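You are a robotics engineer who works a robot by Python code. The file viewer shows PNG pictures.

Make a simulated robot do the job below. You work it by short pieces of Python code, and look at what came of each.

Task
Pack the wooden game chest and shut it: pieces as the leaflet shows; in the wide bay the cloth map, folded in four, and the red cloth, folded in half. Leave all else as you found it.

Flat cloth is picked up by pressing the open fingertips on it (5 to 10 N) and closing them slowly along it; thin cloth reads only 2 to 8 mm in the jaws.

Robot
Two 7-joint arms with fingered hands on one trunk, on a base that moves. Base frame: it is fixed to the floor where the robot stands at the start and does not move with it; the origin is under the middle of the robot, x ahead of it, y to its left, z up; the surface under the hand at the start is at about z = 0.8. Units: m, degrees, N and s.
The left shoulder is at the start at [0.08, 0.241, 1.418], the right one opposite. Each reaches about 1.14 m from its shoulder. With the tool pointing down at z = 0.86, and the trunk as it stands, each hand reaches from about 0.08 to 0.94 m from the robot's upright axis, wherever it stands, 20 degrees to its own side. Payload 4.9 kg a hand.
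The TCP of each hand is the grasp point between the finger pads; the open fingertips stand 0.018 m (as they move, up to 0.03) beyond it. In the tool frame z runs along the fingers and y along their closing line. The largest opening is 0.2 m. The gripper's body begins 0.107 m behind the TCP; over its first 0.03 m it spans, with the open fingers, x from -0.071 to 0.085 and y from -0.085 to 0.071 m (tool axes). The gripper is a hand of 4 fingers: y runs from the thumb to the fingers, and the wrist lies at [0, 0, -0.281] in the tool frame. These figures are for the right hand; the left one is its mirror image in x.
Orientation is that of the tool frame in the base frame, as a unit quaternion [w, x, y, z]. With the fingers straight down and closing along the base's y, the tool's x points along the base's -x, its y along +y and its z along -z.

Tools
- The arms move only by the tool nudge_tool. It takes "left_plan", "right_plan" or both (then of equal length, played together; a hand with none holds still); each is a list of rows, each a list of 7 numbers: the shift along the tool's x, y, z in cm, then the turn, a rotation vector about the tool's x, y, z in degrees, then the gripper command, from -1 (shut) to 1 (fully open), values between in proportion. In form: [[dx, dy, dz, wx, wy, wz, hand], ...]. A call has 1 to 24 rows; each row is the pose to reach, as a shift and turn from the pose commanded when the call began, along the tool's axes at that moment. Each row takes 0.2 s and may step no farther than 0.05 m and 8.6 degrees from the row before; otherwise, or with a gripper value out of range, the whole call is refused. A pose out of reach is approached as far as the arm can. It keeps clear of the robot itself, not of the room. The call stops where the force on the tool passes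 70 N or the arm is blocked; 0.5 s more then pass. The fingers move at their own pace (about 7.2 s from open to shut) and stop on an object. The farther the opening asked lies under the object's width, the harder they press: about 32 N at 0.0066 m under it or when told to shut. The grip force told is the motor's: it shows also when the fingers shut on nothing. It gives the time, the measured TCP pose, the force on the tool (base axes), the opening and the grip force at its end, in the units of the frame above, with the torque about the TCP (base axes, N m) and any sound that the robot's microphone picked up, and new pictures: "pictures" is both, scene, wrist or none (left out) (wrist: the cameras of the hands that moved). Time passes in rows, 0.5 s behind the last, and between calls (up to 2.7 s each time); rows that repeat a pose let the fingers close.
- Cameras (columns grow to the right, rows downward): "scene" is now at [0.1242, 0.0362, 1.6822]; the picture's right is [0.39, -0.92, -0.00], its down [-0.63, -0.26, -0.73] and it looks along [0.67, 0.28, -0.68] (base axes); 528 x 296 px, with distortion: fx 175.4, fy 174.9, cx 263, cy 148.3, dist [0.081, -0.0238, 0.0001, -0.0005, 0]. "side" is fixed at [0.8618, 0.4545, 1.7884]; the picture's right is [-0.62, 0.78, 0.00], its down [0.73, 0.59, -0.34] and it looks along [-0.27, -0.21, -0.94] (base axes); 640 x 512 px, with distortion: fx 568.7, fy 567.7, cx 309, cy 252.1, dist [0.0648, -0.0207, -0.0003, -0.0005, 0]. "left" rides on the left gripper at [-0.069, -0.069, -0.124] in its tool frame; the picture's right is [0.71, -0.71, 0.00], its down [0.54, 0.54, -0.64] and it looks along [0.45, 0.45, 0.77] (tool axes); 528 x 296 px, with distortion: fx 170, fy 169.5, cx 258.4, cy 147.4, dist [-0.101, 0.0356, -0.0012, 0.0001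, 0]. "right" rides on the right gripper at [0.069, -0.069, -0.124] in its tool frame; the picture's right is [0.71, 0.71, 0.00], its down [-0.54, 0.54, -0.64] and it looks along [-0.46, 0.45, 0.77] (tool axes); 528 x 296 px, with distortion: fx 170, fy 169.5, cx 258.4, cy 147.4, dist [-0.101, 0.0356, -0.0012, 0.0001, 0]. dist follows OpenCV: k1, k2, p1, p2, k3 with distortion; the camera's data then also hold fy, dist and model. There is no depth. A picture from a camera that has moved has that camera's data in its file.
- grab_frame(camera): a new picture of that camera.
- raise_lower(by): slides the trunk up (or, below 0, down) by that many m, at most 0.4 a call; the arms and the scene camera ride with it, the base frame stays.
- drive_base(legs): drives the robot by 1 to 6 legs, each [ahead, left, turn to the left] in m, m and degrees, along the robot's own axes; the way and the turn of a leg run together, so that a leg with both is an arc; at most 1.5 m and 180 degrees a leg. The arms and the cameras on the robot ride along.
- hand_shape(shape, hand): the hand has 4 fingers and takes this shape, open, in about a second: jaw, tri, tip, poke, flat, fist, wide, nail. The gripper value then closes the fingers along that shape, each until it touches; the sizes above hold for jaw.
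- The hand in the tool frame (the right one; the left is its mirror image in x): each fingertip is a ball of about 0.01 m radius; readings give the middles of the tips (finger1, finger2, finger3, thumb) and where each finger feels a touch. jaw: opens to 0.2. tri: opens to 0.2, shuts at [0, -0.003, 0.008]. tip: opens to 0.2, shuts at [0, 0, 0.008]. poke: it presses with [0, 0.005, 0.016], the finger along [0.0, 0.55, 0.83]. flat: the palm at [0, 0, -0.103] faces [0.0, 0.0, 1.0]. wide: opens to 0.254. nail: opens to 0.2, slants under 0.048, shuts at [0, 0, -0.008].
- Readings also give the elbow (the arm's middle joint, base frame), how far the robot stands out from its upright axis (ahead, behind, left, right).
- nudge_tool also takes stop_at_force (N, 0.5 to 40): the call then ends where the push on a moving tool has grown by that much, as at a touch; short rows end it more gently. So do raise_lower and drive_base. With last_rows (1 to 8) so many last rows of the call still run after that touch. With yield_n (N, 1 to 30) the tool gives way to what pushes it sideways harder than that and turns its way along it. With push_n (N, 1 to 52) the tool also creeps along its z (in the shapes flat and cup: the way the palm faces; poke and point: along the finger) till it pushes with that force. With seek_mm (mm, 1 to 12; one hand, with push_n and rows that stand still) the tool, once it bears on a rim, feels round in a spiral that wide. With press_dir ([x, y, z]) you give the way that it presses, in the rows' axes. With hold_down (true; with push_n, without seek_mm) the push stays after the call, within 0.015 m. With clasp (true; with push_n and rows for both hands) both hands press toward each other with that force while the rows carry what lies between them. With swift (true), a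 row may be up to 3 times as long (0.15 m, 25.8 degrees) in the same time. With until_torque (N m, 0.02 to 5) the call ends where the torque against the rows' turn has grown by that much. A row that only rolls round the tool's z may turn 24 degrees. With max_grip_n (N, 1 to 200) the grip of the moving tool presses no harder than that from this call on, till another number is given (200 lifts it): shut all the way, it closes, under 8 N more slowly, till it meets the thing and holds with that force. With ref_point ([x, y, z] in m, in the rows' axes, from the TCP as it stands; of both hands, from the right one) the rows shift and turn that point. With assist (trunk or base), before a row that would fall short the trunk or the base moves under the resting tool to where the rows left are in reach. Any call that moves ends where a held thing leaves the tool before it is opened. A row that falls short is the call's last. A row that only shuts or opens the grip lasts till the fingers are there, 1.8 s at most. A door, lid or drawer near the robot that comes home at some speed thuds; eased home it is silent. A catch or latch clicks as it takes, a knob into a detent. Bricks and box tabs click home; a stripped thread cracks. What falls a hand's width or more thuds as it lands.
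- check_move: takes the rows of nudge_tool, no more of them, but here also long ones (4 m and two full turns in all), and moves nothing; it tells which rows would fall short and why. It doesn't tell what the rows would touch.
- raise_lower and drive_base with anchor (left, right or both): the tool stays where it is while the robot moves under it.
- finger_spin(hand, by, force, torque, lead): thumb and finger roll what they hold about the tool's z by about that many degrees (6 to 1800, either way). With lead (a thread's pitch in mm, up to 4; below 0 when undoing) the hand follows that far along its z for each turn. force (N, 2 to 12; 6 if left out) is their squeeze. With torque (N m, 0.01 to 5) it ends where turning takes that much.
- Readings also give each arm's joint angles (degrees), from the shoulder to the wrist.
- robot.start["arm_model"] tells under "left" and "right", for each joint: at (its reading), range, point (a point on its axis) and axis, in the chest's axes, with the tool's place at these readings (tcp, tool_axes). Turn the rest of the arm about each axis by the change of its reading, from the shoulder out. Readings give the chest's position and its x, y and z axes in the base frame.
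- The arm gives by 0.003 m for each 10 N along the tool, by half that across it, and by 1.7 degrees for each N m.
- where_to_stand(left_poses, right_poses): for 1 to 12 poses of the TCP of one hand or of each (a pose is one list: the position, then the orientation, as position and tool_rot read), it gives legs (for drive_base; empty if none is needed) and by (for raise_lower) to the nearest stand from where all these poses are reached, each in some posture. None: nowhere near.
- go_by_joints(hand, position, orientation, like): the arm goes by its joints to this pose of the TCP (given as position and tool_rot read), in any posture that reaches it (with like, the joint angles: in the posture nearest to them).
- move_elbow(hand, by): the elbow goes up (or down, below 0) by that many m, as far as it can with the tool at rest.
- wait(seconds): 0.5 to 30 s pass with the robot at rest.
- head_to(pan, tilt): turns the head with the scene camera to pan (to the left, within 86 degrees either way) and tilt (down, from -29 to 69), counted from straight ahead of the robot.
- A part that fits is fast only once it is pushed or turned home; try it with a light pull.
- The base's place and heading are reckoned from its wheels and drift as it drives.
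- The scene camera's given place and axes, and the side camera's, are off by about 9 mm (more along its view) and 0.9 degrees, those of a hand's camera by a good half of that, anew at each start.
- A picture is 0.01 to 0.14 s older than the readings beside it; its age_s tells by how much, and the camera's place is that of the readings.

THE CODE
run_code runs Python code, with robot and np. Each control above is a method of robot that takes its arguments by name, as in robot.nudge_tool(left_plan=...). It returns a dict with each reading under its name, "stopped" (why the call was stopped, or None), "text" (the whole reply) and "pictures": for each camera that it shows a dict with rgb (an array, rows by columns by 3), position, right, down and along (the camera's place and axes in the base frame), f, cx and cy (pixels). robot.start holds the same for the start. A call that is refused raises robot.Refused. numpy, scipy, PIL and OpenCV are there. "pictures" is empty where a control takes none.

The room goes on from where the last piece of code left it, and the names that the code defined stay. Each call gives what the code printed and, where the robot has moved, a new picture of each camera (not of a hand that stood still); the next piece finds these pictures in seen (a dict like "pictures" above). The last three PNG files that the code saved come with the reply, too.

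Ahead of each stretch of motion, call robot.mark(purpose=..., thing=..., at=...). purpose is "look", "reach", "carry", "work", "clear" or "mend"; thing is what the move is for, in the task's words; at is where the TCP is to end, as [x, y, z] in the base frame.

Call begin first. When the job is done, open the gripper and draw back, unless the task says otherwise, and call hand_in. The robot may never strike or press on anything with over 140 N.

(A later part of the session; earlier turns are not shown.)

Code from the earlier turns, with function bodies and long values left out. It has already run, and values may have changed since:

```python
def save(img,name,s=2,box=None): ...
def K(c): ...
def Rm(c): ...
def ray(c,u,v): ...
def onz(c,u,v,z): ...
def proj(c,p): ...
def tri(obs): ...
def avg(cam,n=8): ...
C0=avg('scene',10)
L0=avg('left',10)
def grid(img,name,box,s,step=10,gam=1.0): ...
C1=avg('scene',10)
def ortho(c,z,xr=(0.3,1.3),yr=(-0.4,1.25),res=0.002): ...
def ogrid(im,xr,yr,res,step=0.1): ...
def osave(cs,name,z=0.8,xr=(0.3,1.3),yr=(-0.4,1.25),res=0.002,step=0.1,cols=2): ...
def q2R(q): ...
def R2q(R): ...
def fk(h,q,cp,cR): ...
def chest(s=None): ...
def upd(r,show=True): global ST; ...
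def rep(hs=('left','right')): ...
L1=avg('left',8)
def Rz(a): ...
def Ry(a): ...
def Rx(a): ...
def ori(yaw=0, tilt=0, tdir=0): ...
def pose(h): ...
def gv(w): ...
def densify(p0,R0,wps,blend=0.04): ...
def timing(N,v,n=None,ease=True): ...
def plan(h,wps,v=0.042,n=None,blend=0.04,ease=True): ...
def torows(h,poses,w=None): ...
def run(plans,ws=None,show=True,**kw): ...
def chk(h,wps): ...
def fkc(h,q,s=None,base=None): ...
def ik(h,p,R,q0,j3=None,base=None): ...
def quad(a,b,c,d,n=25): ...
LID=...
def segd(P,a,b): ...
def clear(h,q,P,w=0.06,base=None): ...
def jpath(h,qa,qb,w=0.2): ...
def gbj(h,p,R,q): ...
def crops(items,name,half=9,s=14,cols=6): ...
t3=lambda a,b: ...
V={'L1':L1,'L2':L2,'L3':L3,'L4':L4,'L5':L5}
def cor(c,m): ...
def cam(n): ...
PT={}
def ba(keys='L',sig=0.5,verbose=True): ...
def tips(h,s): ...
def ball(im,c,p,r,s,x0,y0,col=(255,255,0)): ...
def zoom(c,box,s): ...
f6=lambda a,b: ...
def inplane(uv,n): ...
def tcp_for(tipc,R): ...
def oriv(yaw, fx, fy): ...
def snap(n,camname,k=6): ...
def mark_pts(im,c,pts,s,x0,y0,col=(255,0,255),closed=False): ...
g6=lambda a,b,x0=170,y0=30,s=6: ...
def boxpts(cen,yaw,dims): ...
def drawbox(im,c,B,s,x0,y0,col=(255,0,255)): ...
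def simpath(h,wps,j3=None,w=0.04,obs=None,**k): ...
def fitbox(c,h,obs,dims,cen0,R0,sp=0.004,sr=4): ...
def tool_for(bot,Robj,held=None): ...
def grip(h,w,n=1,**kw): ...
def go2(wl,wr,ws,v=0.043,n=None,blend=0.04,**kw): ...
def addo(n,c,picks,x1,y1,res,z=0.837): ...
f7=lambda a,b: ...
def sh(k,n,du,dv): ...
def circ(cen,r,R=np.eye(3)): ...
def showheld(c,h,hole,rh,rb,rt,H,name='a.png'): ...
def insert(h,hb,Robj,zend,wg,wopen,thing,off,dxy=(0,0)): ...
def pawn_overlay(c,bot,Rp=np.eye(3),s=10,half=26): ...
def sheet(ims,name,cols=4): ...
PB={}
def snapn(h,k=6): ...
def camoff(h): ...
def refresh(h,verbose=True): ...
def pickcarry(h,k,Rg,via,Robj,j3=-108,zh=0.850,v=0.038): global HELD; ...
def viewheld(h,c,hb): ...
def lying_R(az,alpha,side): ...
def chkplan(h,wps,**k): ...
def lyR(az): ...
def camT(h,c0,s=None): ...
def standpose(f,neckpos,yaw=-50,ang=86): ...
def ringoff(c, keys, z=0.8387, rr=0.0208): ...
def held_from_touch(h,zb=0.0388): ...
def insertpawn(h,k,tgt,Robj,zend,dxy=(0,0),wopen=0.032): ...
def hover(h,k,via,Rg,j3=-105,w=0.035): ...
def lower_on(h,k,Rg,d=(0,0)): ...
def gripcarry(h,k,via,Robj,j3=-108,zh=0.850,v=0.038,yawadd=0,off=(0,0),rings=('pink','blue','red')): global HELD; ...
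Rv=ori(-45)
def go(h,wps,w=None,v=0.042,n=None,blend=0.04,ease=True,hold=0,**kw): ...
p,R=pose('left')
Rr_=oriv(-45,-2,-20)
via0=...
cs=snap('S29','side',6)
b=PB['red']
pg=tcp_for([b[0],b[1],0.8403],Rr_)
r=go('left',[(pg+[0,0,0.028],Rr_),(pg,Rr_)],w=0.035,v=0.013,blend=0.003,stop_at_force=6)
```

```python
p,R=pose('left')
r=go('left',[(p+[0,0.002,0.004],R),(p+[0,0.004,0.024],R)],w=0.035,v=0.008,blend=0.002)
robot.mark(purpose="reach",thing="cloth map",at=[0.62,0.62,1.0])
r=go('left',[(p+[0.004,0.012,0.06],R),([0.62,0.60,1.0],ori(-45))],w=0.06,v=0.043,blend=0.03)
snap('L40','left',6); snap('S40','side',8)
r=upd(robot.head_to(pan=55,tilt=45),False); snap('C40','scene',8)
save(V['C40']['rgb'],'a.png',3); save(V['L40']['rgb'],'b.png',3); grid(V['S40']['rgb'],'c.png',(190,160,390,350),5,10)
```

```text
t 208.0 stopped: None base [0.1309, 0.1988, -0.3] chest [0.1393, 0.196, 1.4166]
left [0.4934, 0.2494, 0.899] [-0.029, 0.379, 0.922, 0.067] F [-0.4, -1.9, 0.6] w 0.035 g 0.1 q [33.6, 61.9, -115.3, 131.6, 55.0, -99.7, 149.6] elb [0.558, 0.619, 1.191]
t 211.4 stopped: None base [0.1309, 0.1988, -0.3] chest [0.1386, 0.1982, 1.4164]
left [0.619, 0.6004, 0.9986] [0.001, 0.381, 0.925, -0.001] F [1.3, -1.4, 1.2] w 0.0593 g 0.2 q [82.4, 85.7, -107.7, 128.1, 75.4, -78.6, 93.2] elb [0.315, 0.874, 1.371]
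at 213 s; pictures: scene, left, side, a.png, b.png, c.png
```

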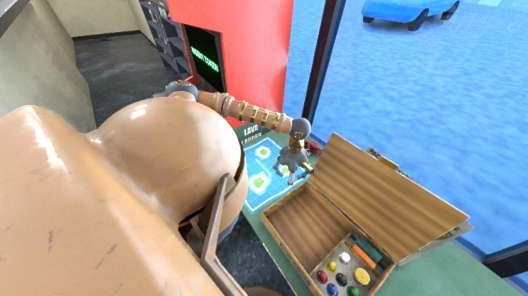

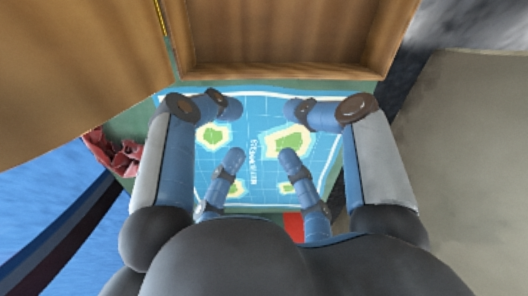

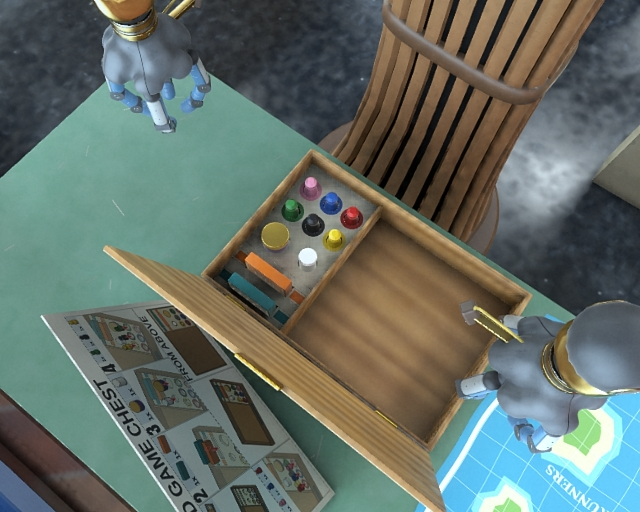

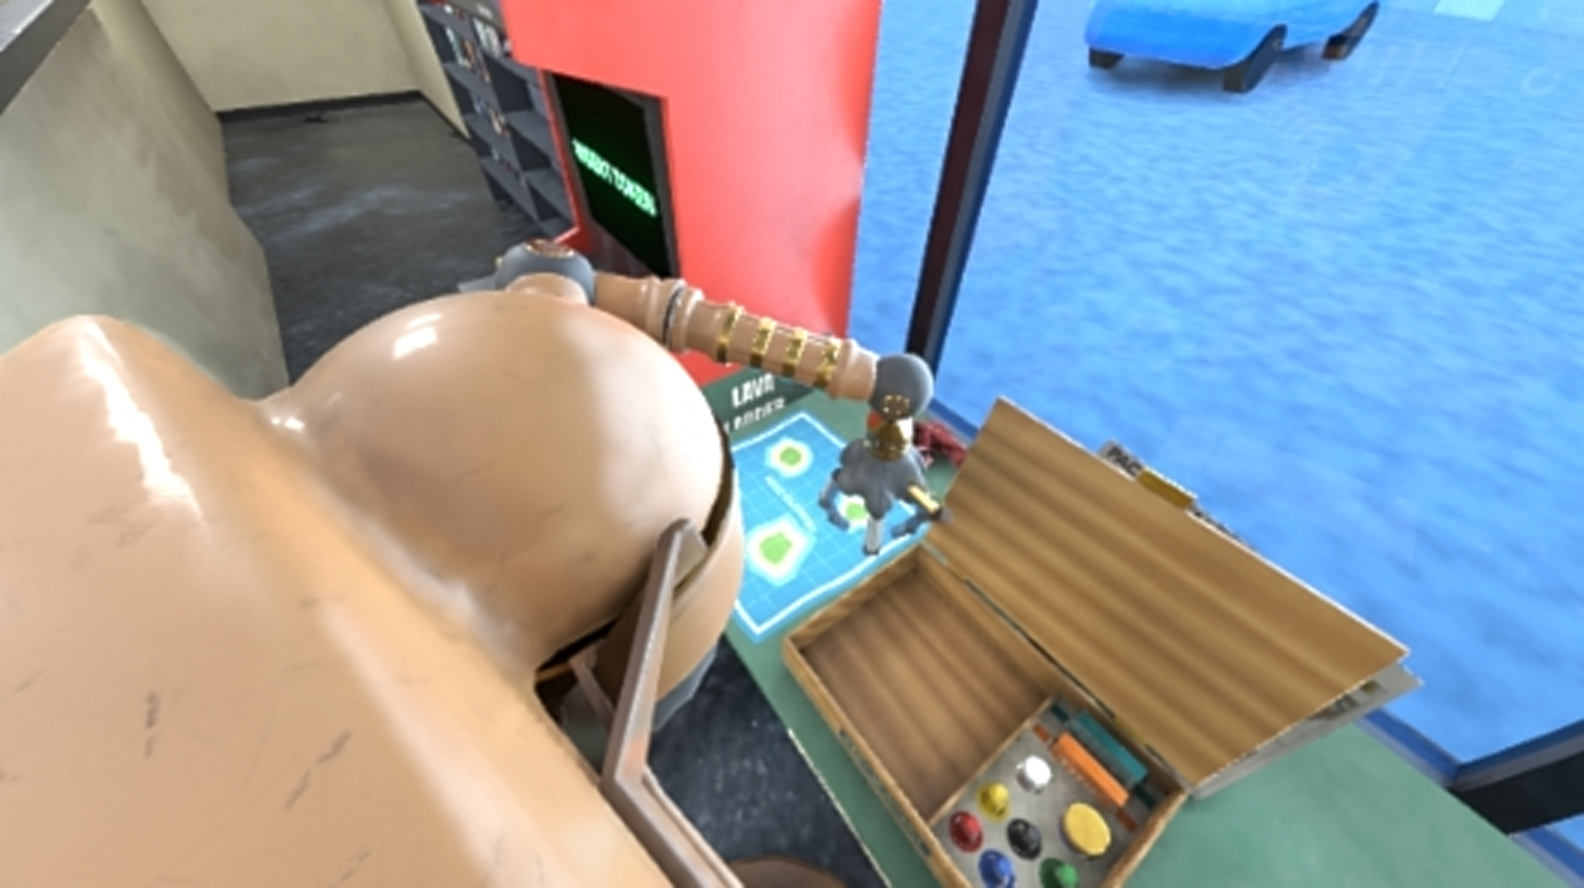

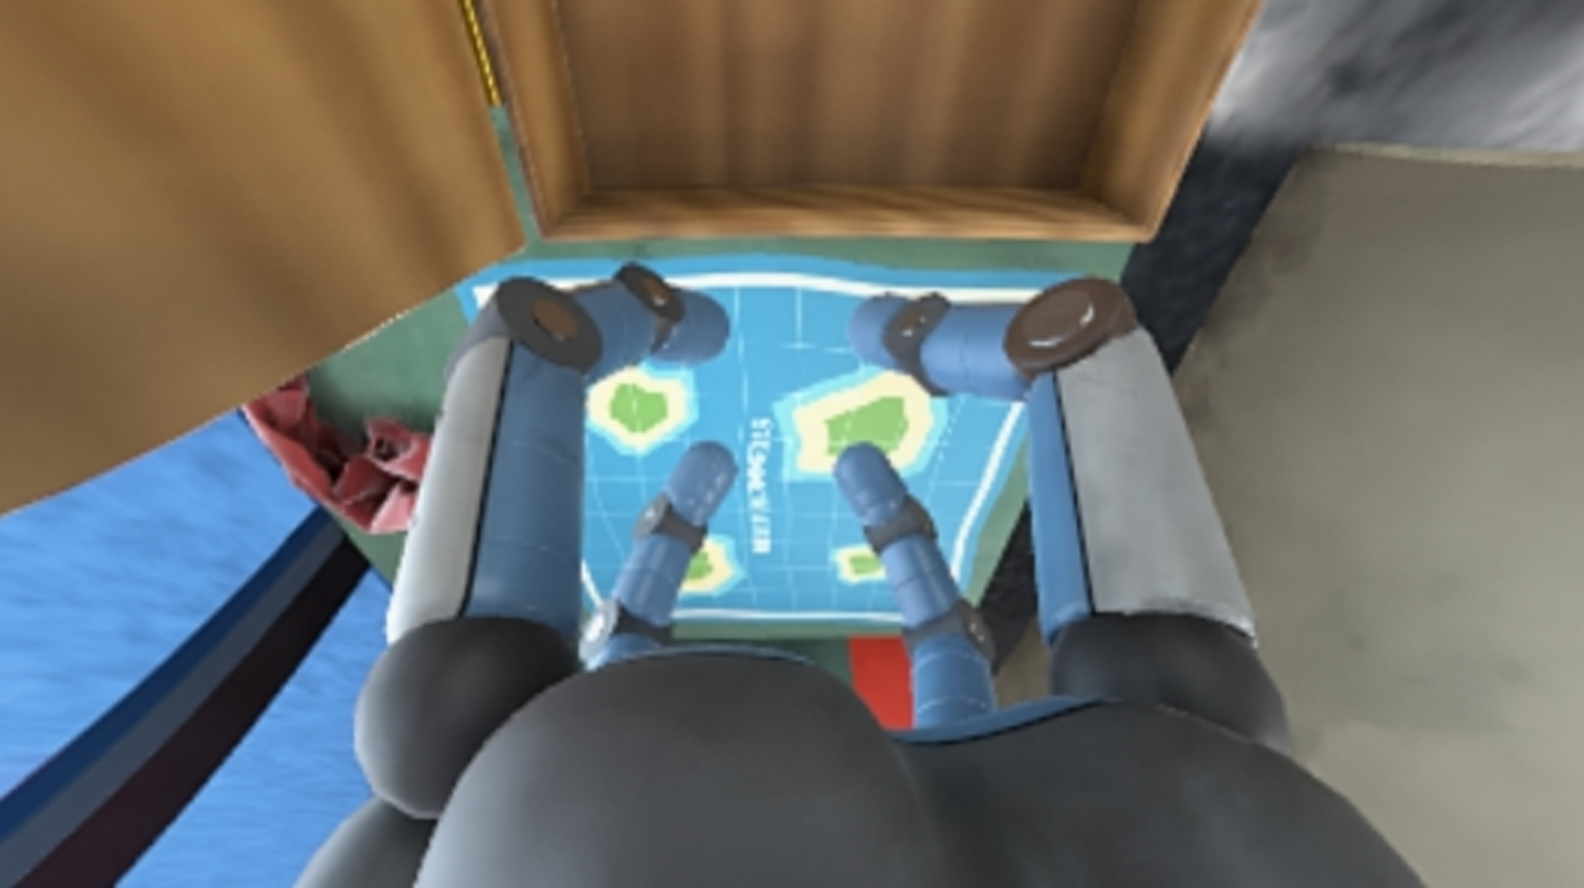

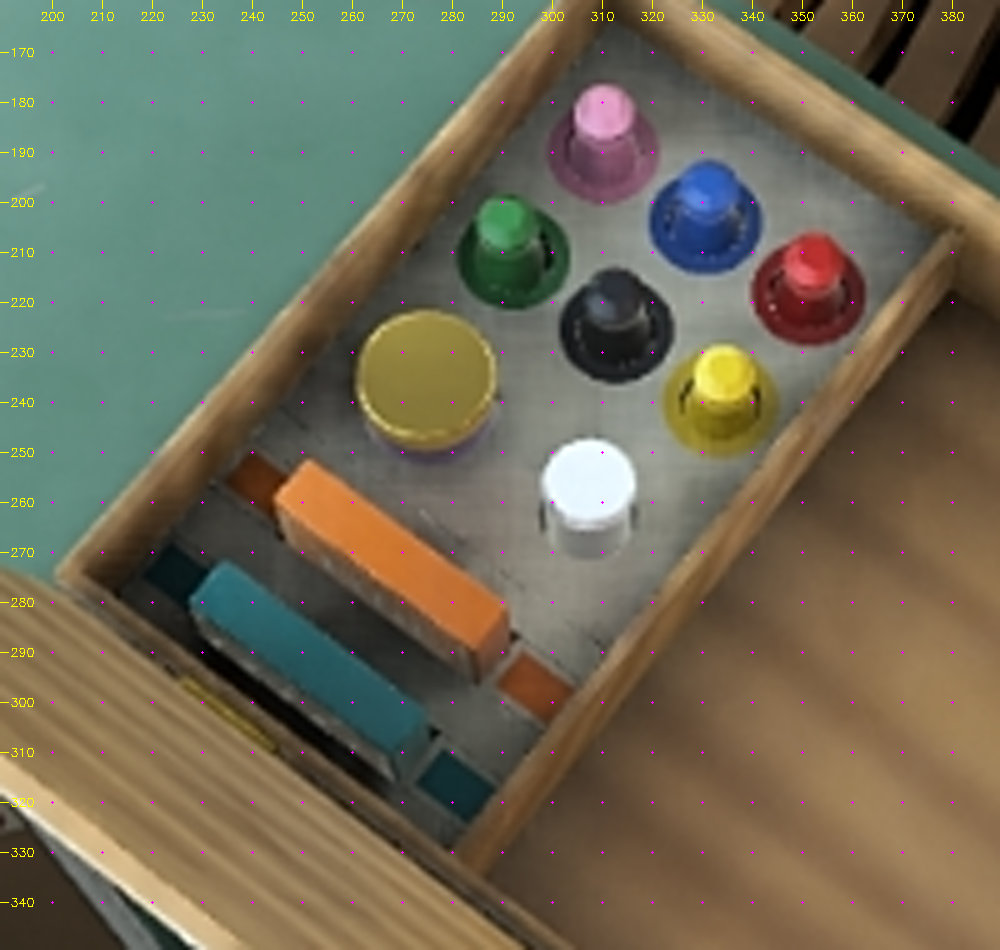

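```python
V['L0']=L0; V['C0']=C0; V['C1']=C1
print('counter floor corner',onz(cam('S40'),594,179,0).round(2),onz(cam('L40'),*t3(1302,150),0).round(2),onz(cam('L0'),*t3(985,407),0).round(2))
print('along the floor',[onz(cam('C40'),*t3(*a),0).round(2) for a in [(288,385),(263,250),(229,200)]],[onz(cam('C1'),*t3(*a),0).round(2) for a in [(215,400),(185,295),(135,230)]],onz(cam('L40'),*t3(1170,380),0).round(2),onz(cam('L40'),*t3(1580,168),0).round(2),onz(cam('L0'),*t3(640,632),0).round(2))
for nm,ob in {'screen top near':[('C0',200,120),('C1',603,110),('C40',665,97)],'screen bottom':[('C0',345,365),('C1',636,316)],'deck front':[('C0',258,455),('C1',567,368)],
  'poster top front':[('C0',345,452),('C1',617,380),('L0',35,375)],'poster top back':[('C1',763,318),('L1',86*3,112*3)],'tableFL':[('C0',333,546),('L0',632,545),('L1',260*3,175*3)],'tableBL':[('L0',66,238),('C1',800,345)]}.items():
    p,e=tri([(cam(n),*t3(u,v)) for n,u,v in ob]); print(nm,p.round(3),e)
save(L1['rgb'],'a.png',3); save(V['C13']['rgb'],'b.png',3)
osave([cam('L1'),cam('C13')],'c.png',z=0.801,xr=(0.36,1.12),yr=(0.55,1.15),res=0.0008,step=0.05,cols=2)
```

```text
counter floor corner [-0.48  0.64 -0.  ] [-0.46  0.64  0.  ] [-0.48  0.65  0.  ]
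along the floor [array([-0.53,  3.35,  0.  ]), array([-0.56,  5.07, -0.  ]), array([-0.72,  6.15,  0.  ])] [array([-0.54,  3.58,  0.  ]), array([-0.55,  5.06,  0.  ]), array([-0.74,  6.64,  0.  ])] [-0.47  1.2   0.  ] [-1.   0.7  0. ] [-0.51  2.58  0.  ]
screen top near [0.63  1.166 1.469] [array([-1.5,  0.5]), array([0.6, 0. ]), array([ 0.5, -0.4])]
screen bottom [0.633 1.237 1.024] [array([-0. ,  0.6]), array([ 0.1, -0.5])]
deck front [0.402 1.143 1.012] [array([0. , 0.1]), array([-0. , -0.1])]
poster top front [-0.332 -1.365  2.581] [array([-9.1, -3.3]), array([-13.4,  -5.7]), array([ -3.8, -21.6])]
poster top back [1.012 1.191 0.893] [array([0.4, 0.5]), array([-0.8,  1.6])]
tableFL [0.377 1.093 0.8  ] [array([1.4, 0.6]), array([-0.1,  0.1]), array([-0.4,  1.3])]
tableBL [1.023 1.038 0.862] [array([-2.8,  1.5]), array([0.3, 0.7])]
at 213 s; pictures: a.png, b.png, c.png
```

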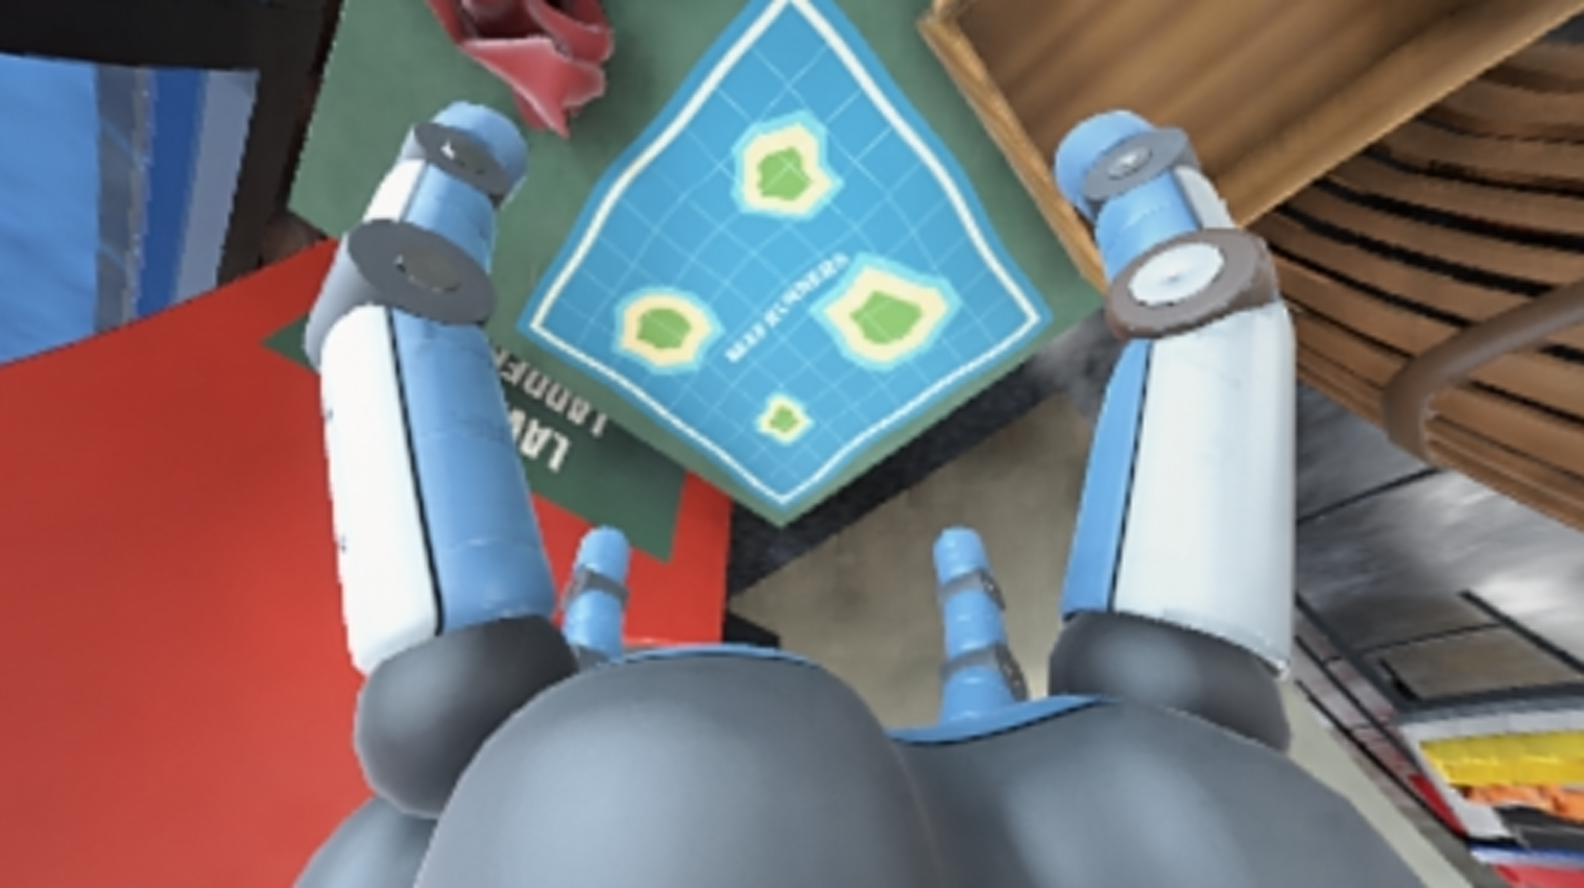

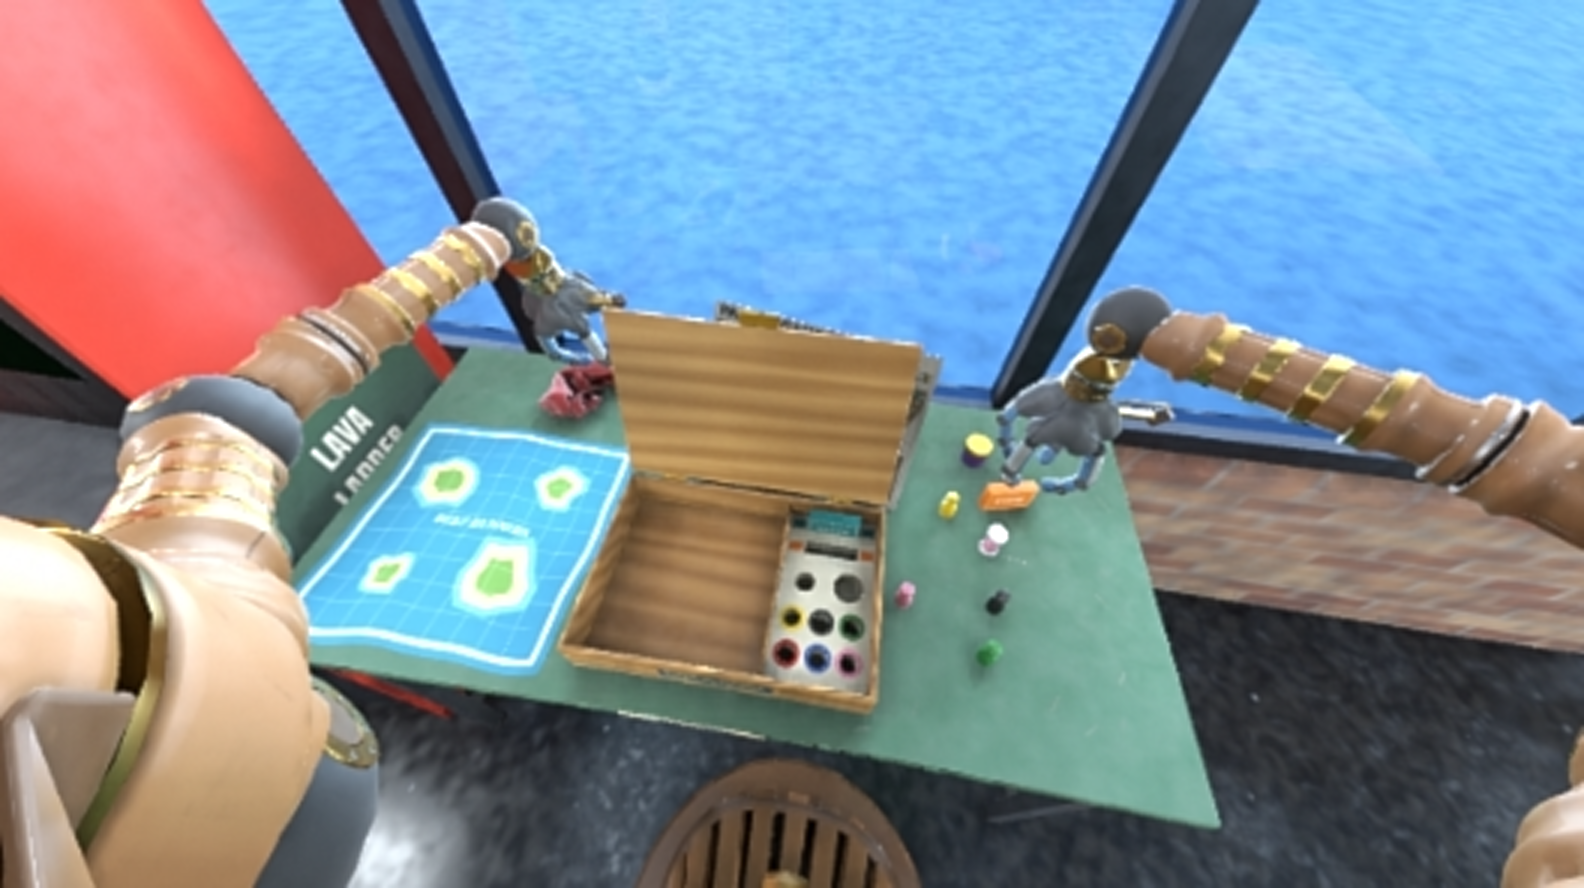

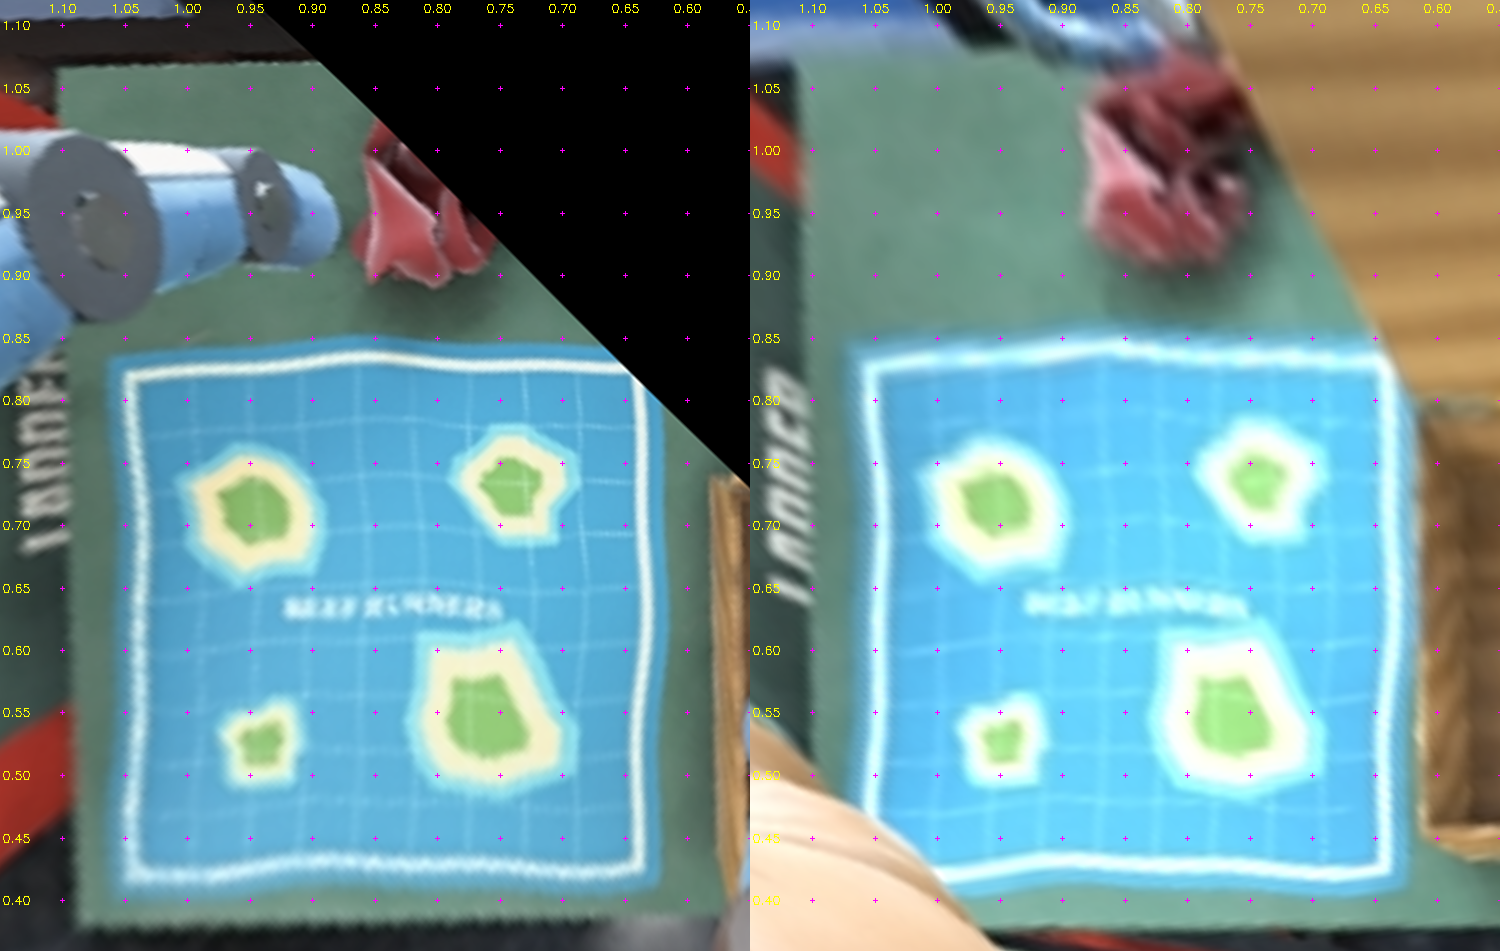

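```python
ARC=np.vstack([quad([.62,1.15,.7],[1.15,1.15,.7],[1.15,1.15,1.9],[.62,1.15,1.9],30),quad([.39,1.15,.7],[.62,1.15,.7],[.62,1.15,1.04],[.39,1.15,1.02],12),quad([.39,1.15,1.02],[.62,1.15,1.04],[.62,1.8,1.04],[.39,1.8,1.02],15),quad([.62,1.15,1.04],[.62,1.8,1.04],[.62,1.8,1.9],[.62,1.15,1.9],20)])
def baseat(x,y,hd,z=1.417): return (np.array([x+0.009,y,z]),Rz(hd))
tasks={'left':[([.825,1.015,.82],ori(0)),([.62,1.015,.97],oriv(0,15,0)),([.43,1.015,.84],oriv(0,30,0)),([.585,.843,.82],ori(-45)),([.66,.36,.84],ori(-45)),([.66,.56,1.08],ori(-45))],
       'right':[([.83,.685,.82],ori(-12)),([.62,.685,.97],oriv(-12,15,0)),([.43,.685,.84],oriv(-12,30,0)),([.445,.843,.82],ori(-45)),([.52,.36,.84],ori(-45)),([.52,.56,1.08],ori(-45))]}
for bx,by,hd in [(0.05,0.68,0),(0.03,0.60,0),(0.02,0.62,12),(0.0,0.66,0)]:
    print(bx,by,hd); B=baseat(bx,by,hd)
    for h in tasks:
        out=[]
        for p,R in tasks[h]:
            q,e=ik(h,np.array(p),R,[45,70,-100,100,70,-80,60 if h=='left' else 0],-100,base=B)
            out.append((round(float(e),1),float(min(clear(h,q,LID,0.05,base=B).values())),float(min(clear(h,q,ARC,0.05,base=B).values())),int(q[3]),int(q[6])))
        print('  ',h,out)
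```

```text
0.05 0.68 0
   left [(0.0, 0.36, -0.009, 67, 119), (0.0, 0.363, 0.072, 127, 135), (1.5, 0.459, 0.064, 139, 150), (0.0, 0.208, 0.044, 111, 91), (0.0, 0.035, 0.364, 48, 119), (0.0, 0.081, 0.123, 96, 130)]
   right [(0.0, 0.0, 0.397, 56, -26), (0.0, 0.122, 0.398, 119, 12), (0.2, 0.274, 0.396, 129, 32), (0.0, 0.254, 0.239, 103, 53), (0.1, 0.17, 0.722, 122, -24), (0.0, 0.218, 0.53, 135, 46)]
0.03 0.6 0
   left [(0.0, 0.36, 0.035, 58, 108), (0.0, 0.363, 0.072, 121, 127), (0.3, 0.464, 0.069, 133, 151), (0.0, 0.208, 0.09, 109, 84), (0.0, 0.035, 0.364, 62, 120), (0.0, 0.081, 0.141, 101, 125)]
   right [(0.0, 0.009, 0.397, 36, -32), (0.0, 0.122, 0.398, 109, 17), (0.1, 0.274, 0.397, 120, 17), (0.0, 0.253, 0.239, 90, 56), (0.1, 0.17, 0.722, 120, -17), (0.0, 0.218, 0.53, 127, 50)]
0.02 0.62 12
   left [(0.0, 0.36, 0.066, 37, 100), (0.0, 0.363, 0.072, 113, 133), (0.2, 0.464, 0.069, 131, 122), (0.0, 0.208, 0.087, 100, 93), (0.0, 0.035, 0.438, 37, 106), (0.0, 0.081, 0.18, 87, 117)]
   right [(0.0, -0.006, 0.397, 57, -22), (0.0, 0.122, 0.398, 118, 17), (0.2, 0.274, 0.396, 126, 32), (0.0, 0.227, 0.239, 99, 58), (0.1, 0.17, 0.722, 125, -10), (0.0, 0.218, 0.53, 135, 52)]
0.0 0.66 0
   left [(0.0, 0.36, 0.027, 52, 110), (0.0, 0.363, 0.072, 119, 136), (0.2, 0.464, 0.069, 134, 145), (0.0, 0.208, 0.058, 104, 95), (0.0, 0.035, 0.411, 39, 110), (0.0, 0.081, 0.152, 90, 122)]
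   right [(0.0, 0.017, 0.397, 33, -39), (0.0, 0.122, 0.398, 110, 10), (0.2, 0.274, 0.397, 124, 18), (0.0, 0.282, 0.239, 95, 51), (0.0, 0.171, 0.722, 116, -16), (0.0, 0.218, 0.53, 126, 41)]
at 213 s; pictures: none, as the robot has not moved
```

```python
robot.mark(purpose="reach",thing="cloth map",at=[0.825,1.01,0.83])
r=upd(robot.drive_base(legs=[[-0.112,0.45,0]],anchor='left'))
r=upd(robot.head_to(pan=8,tilt=50),False)
snap('C41','scene',8); snap('L41','left',6); snap('R41','right',6); snap('S41','side',6)
save(V['C41']['rgb'],'a.png',3); save(V['R41']['rgb'],'b.png',2); save(V['L41']['rgb'],'c.png',2)
```

```text
t 223.2 stopped: None base [0.0229, 0.6584, -0.2] chest [0.0287, 0.6516, 1.4166]
left [0.6175, 0.605, 0.9987] [0.002, 0.38, 0.925, -0.001] F [0.5, -2.3, 0.7] w 0.0593 g 0.0 q [21.2, 76.8, -95.8, 103.4, 75.5, -87.3, 128.6] elb [0.523, 1.012, 1.31]
right [0.4695, 0.3843, 0.9993] [0.0, 0.38, 0.925, 0.003] F [-0.4, -0.5, 1.6] w 0.0365 g 0.0 q [65.6, 92.5, -114.0, 138.1, 73.0, -72.0, 29.2] elb [0.32, 0.02, 1.419]
at 225 s; pictures: scene, right, left, side, a.png, b.png, c.png
```

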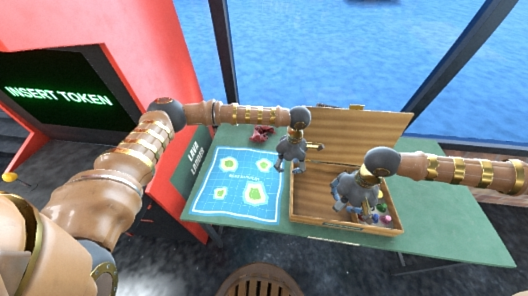

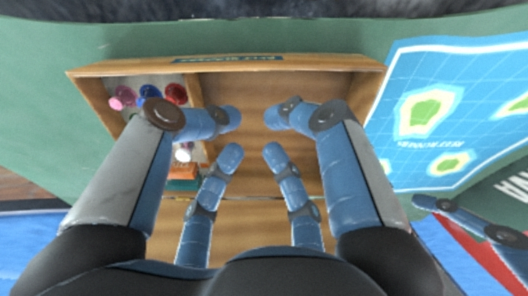

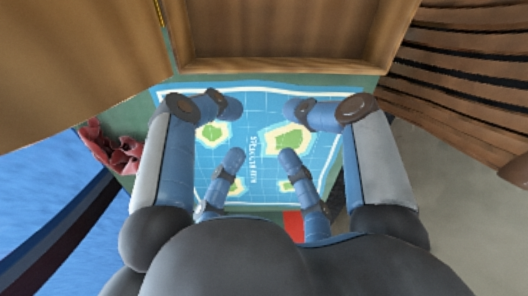

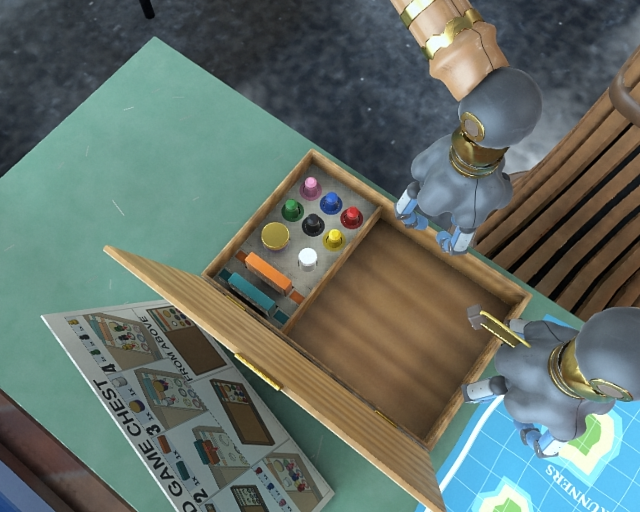

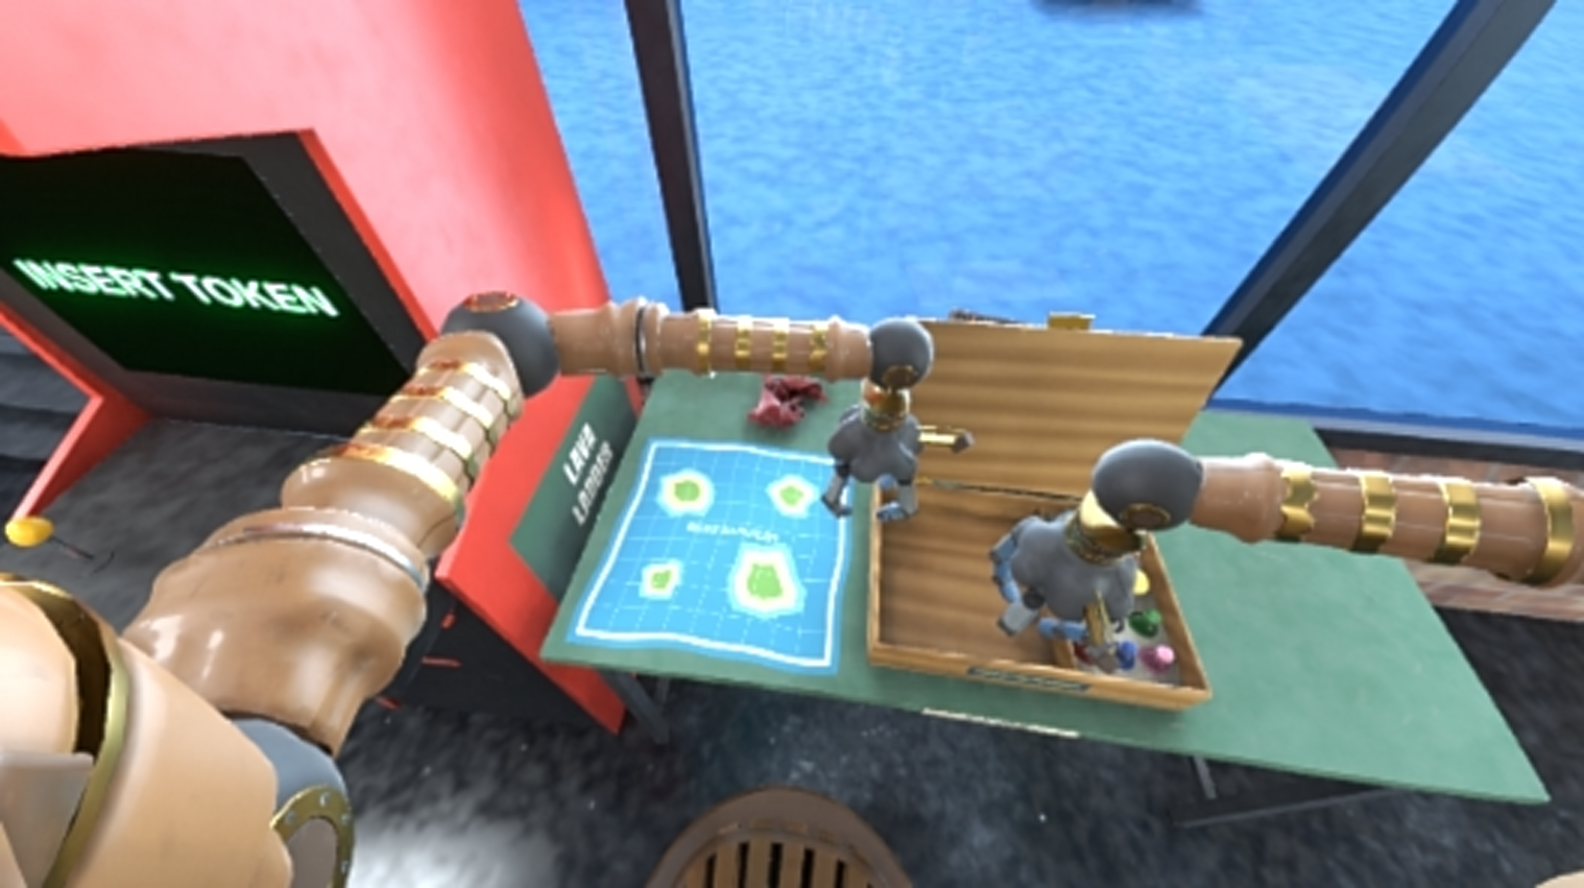

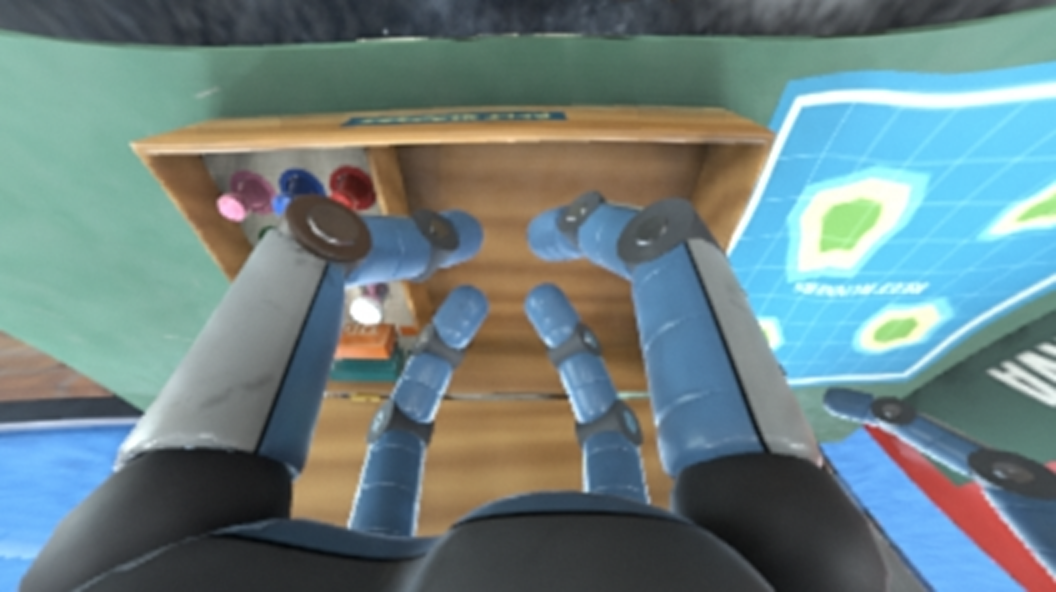

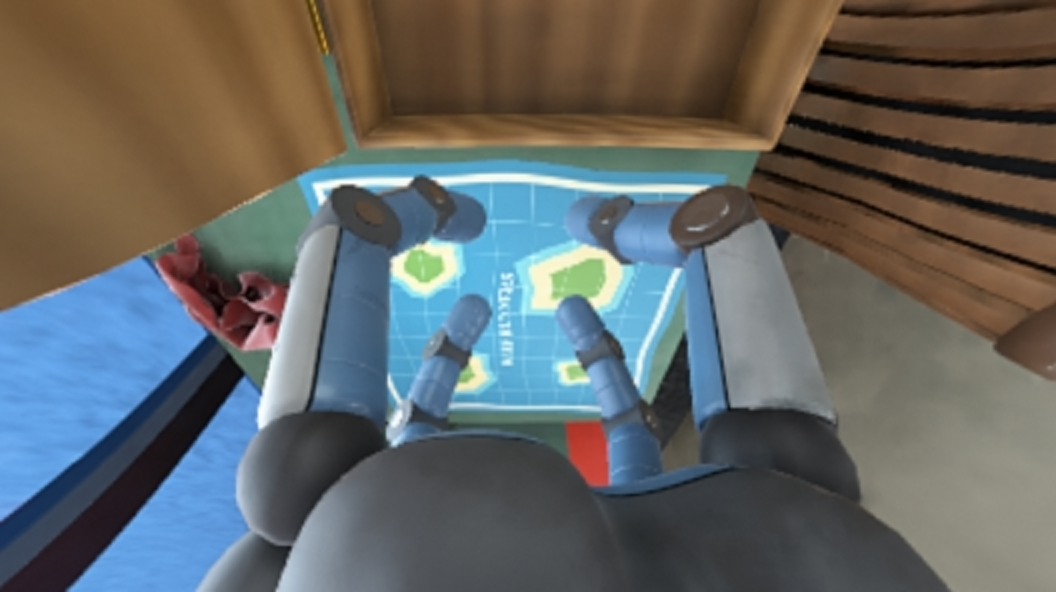

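```python
import inspect
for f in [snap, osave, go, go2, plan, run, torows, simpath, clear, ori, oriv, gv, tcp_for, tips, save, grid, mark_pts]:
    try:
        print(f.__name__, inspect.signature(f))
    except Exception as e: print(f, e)
rep()
c=snap('C42','scene',3); s=snap('S42','side',3); l=snap('L42','left',3); r=snap('R42','right',3)
print(type(V['C42']), V['C42'].keys() if hasattr(V['C42'],'keys') else None)
save(V['C42']['rgb'],'c42.png',2)
save(V['S42']['rgb'],'s42.png',2)
```

```text
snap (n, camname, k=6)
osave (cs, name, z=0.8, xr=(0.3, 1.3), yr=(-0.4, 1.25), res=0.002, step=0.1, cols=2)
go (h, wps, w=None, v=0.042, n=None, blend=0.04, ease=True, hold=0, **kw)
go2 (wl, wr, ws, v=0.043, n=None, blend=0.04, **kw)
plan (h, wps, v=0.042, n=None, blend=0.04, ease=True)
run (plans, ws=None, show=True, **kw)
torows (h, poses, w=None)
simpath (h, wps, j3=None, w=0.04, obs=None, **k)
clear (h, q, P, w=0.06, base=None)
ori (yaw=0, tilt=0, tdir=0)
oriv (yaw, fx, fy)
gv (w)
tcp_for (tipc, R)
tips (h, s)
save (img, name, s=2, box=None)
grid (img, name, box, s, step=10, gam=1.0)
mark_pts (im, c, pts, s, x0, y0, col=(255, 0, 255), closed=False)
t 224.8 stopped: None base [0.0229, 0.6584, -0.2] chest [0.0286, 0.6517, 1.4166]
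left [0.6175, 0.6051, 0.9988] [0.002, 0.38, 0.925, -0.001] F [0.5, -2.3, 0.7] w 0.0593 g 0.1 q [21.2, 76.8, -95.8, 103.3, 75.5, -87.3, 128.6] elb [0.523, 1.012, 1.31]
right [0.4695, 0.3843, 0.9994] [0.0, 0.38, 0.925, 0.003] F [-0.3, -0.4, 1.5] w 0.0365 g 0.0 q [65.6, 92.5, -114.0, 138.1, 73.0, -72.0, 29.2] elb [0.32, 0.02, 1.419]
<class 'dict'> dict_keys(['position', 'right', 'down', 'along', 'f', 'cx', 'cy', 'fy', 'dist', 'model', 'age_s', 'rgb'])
at 225 s; pictures: c42.png, s42.png
```

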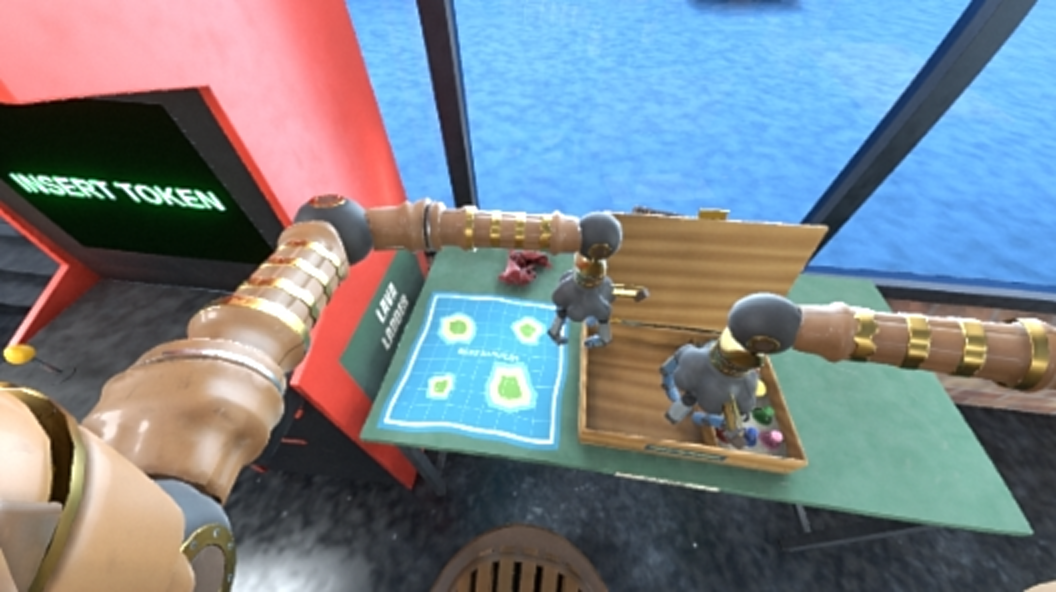

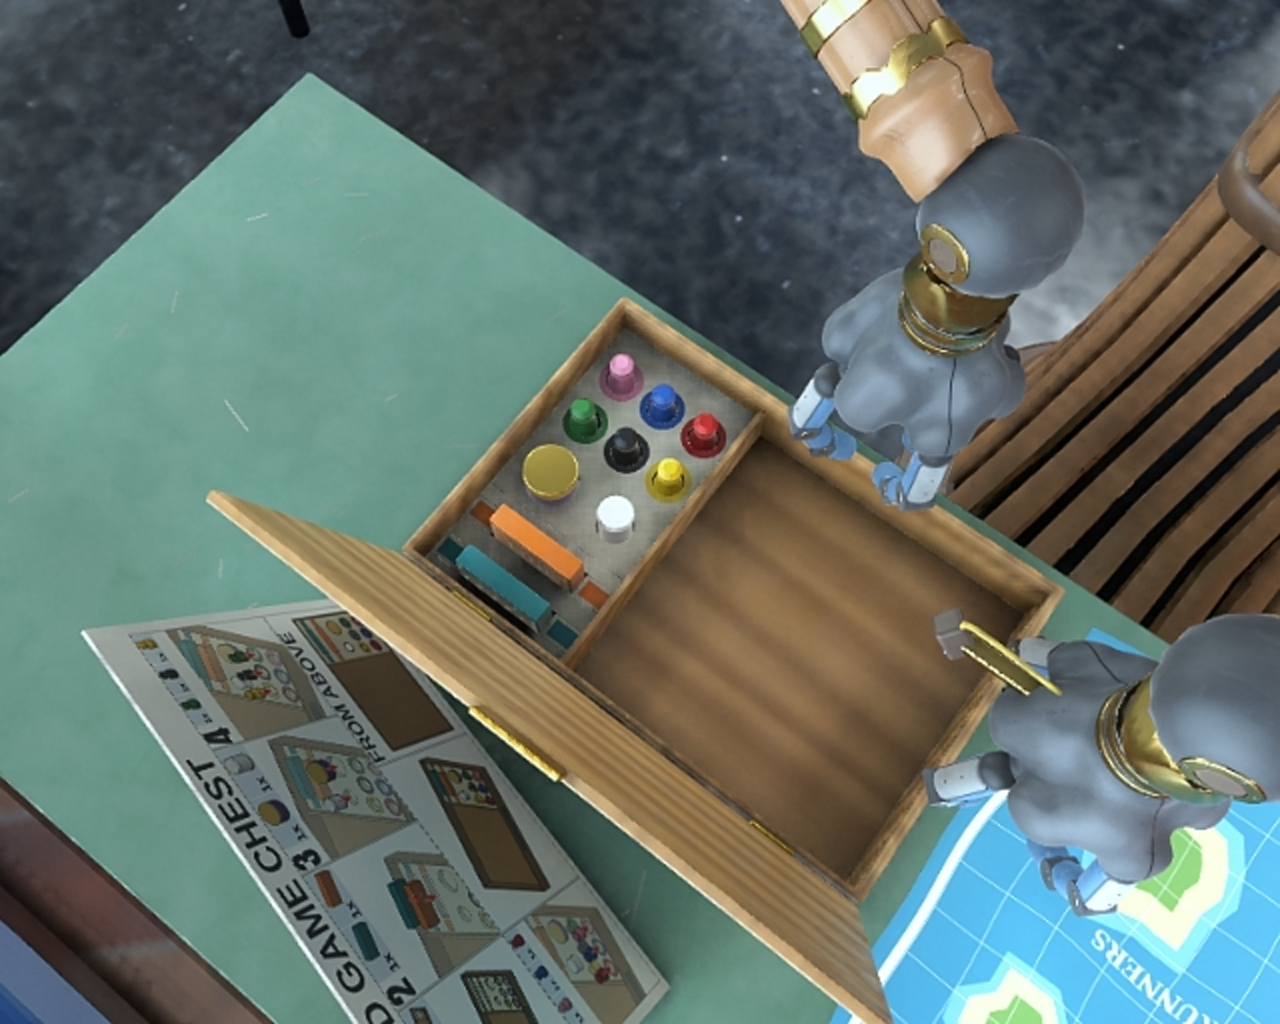

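```python
print({k:np.round(v,4).tolist() for k,v in PT.items() if k.startswith('ch') or k.startswith('map')})
osave([c,l,s,r],'o42.png',0.801,(0.35,1.12),(0.5,1.15),0.0012,0.05,2)
```

```text
{'mapBR': [0.8461, 0.6253, 0.7994], 'chBLb': [0.7412, 0.5822, 0.8021], 'chFRt': [0.4409, 0.1177, 0.8776], 'chFLt': [0.4334, 0.5744, 0.8806]}
at 225 s; pictures: o42.png
```

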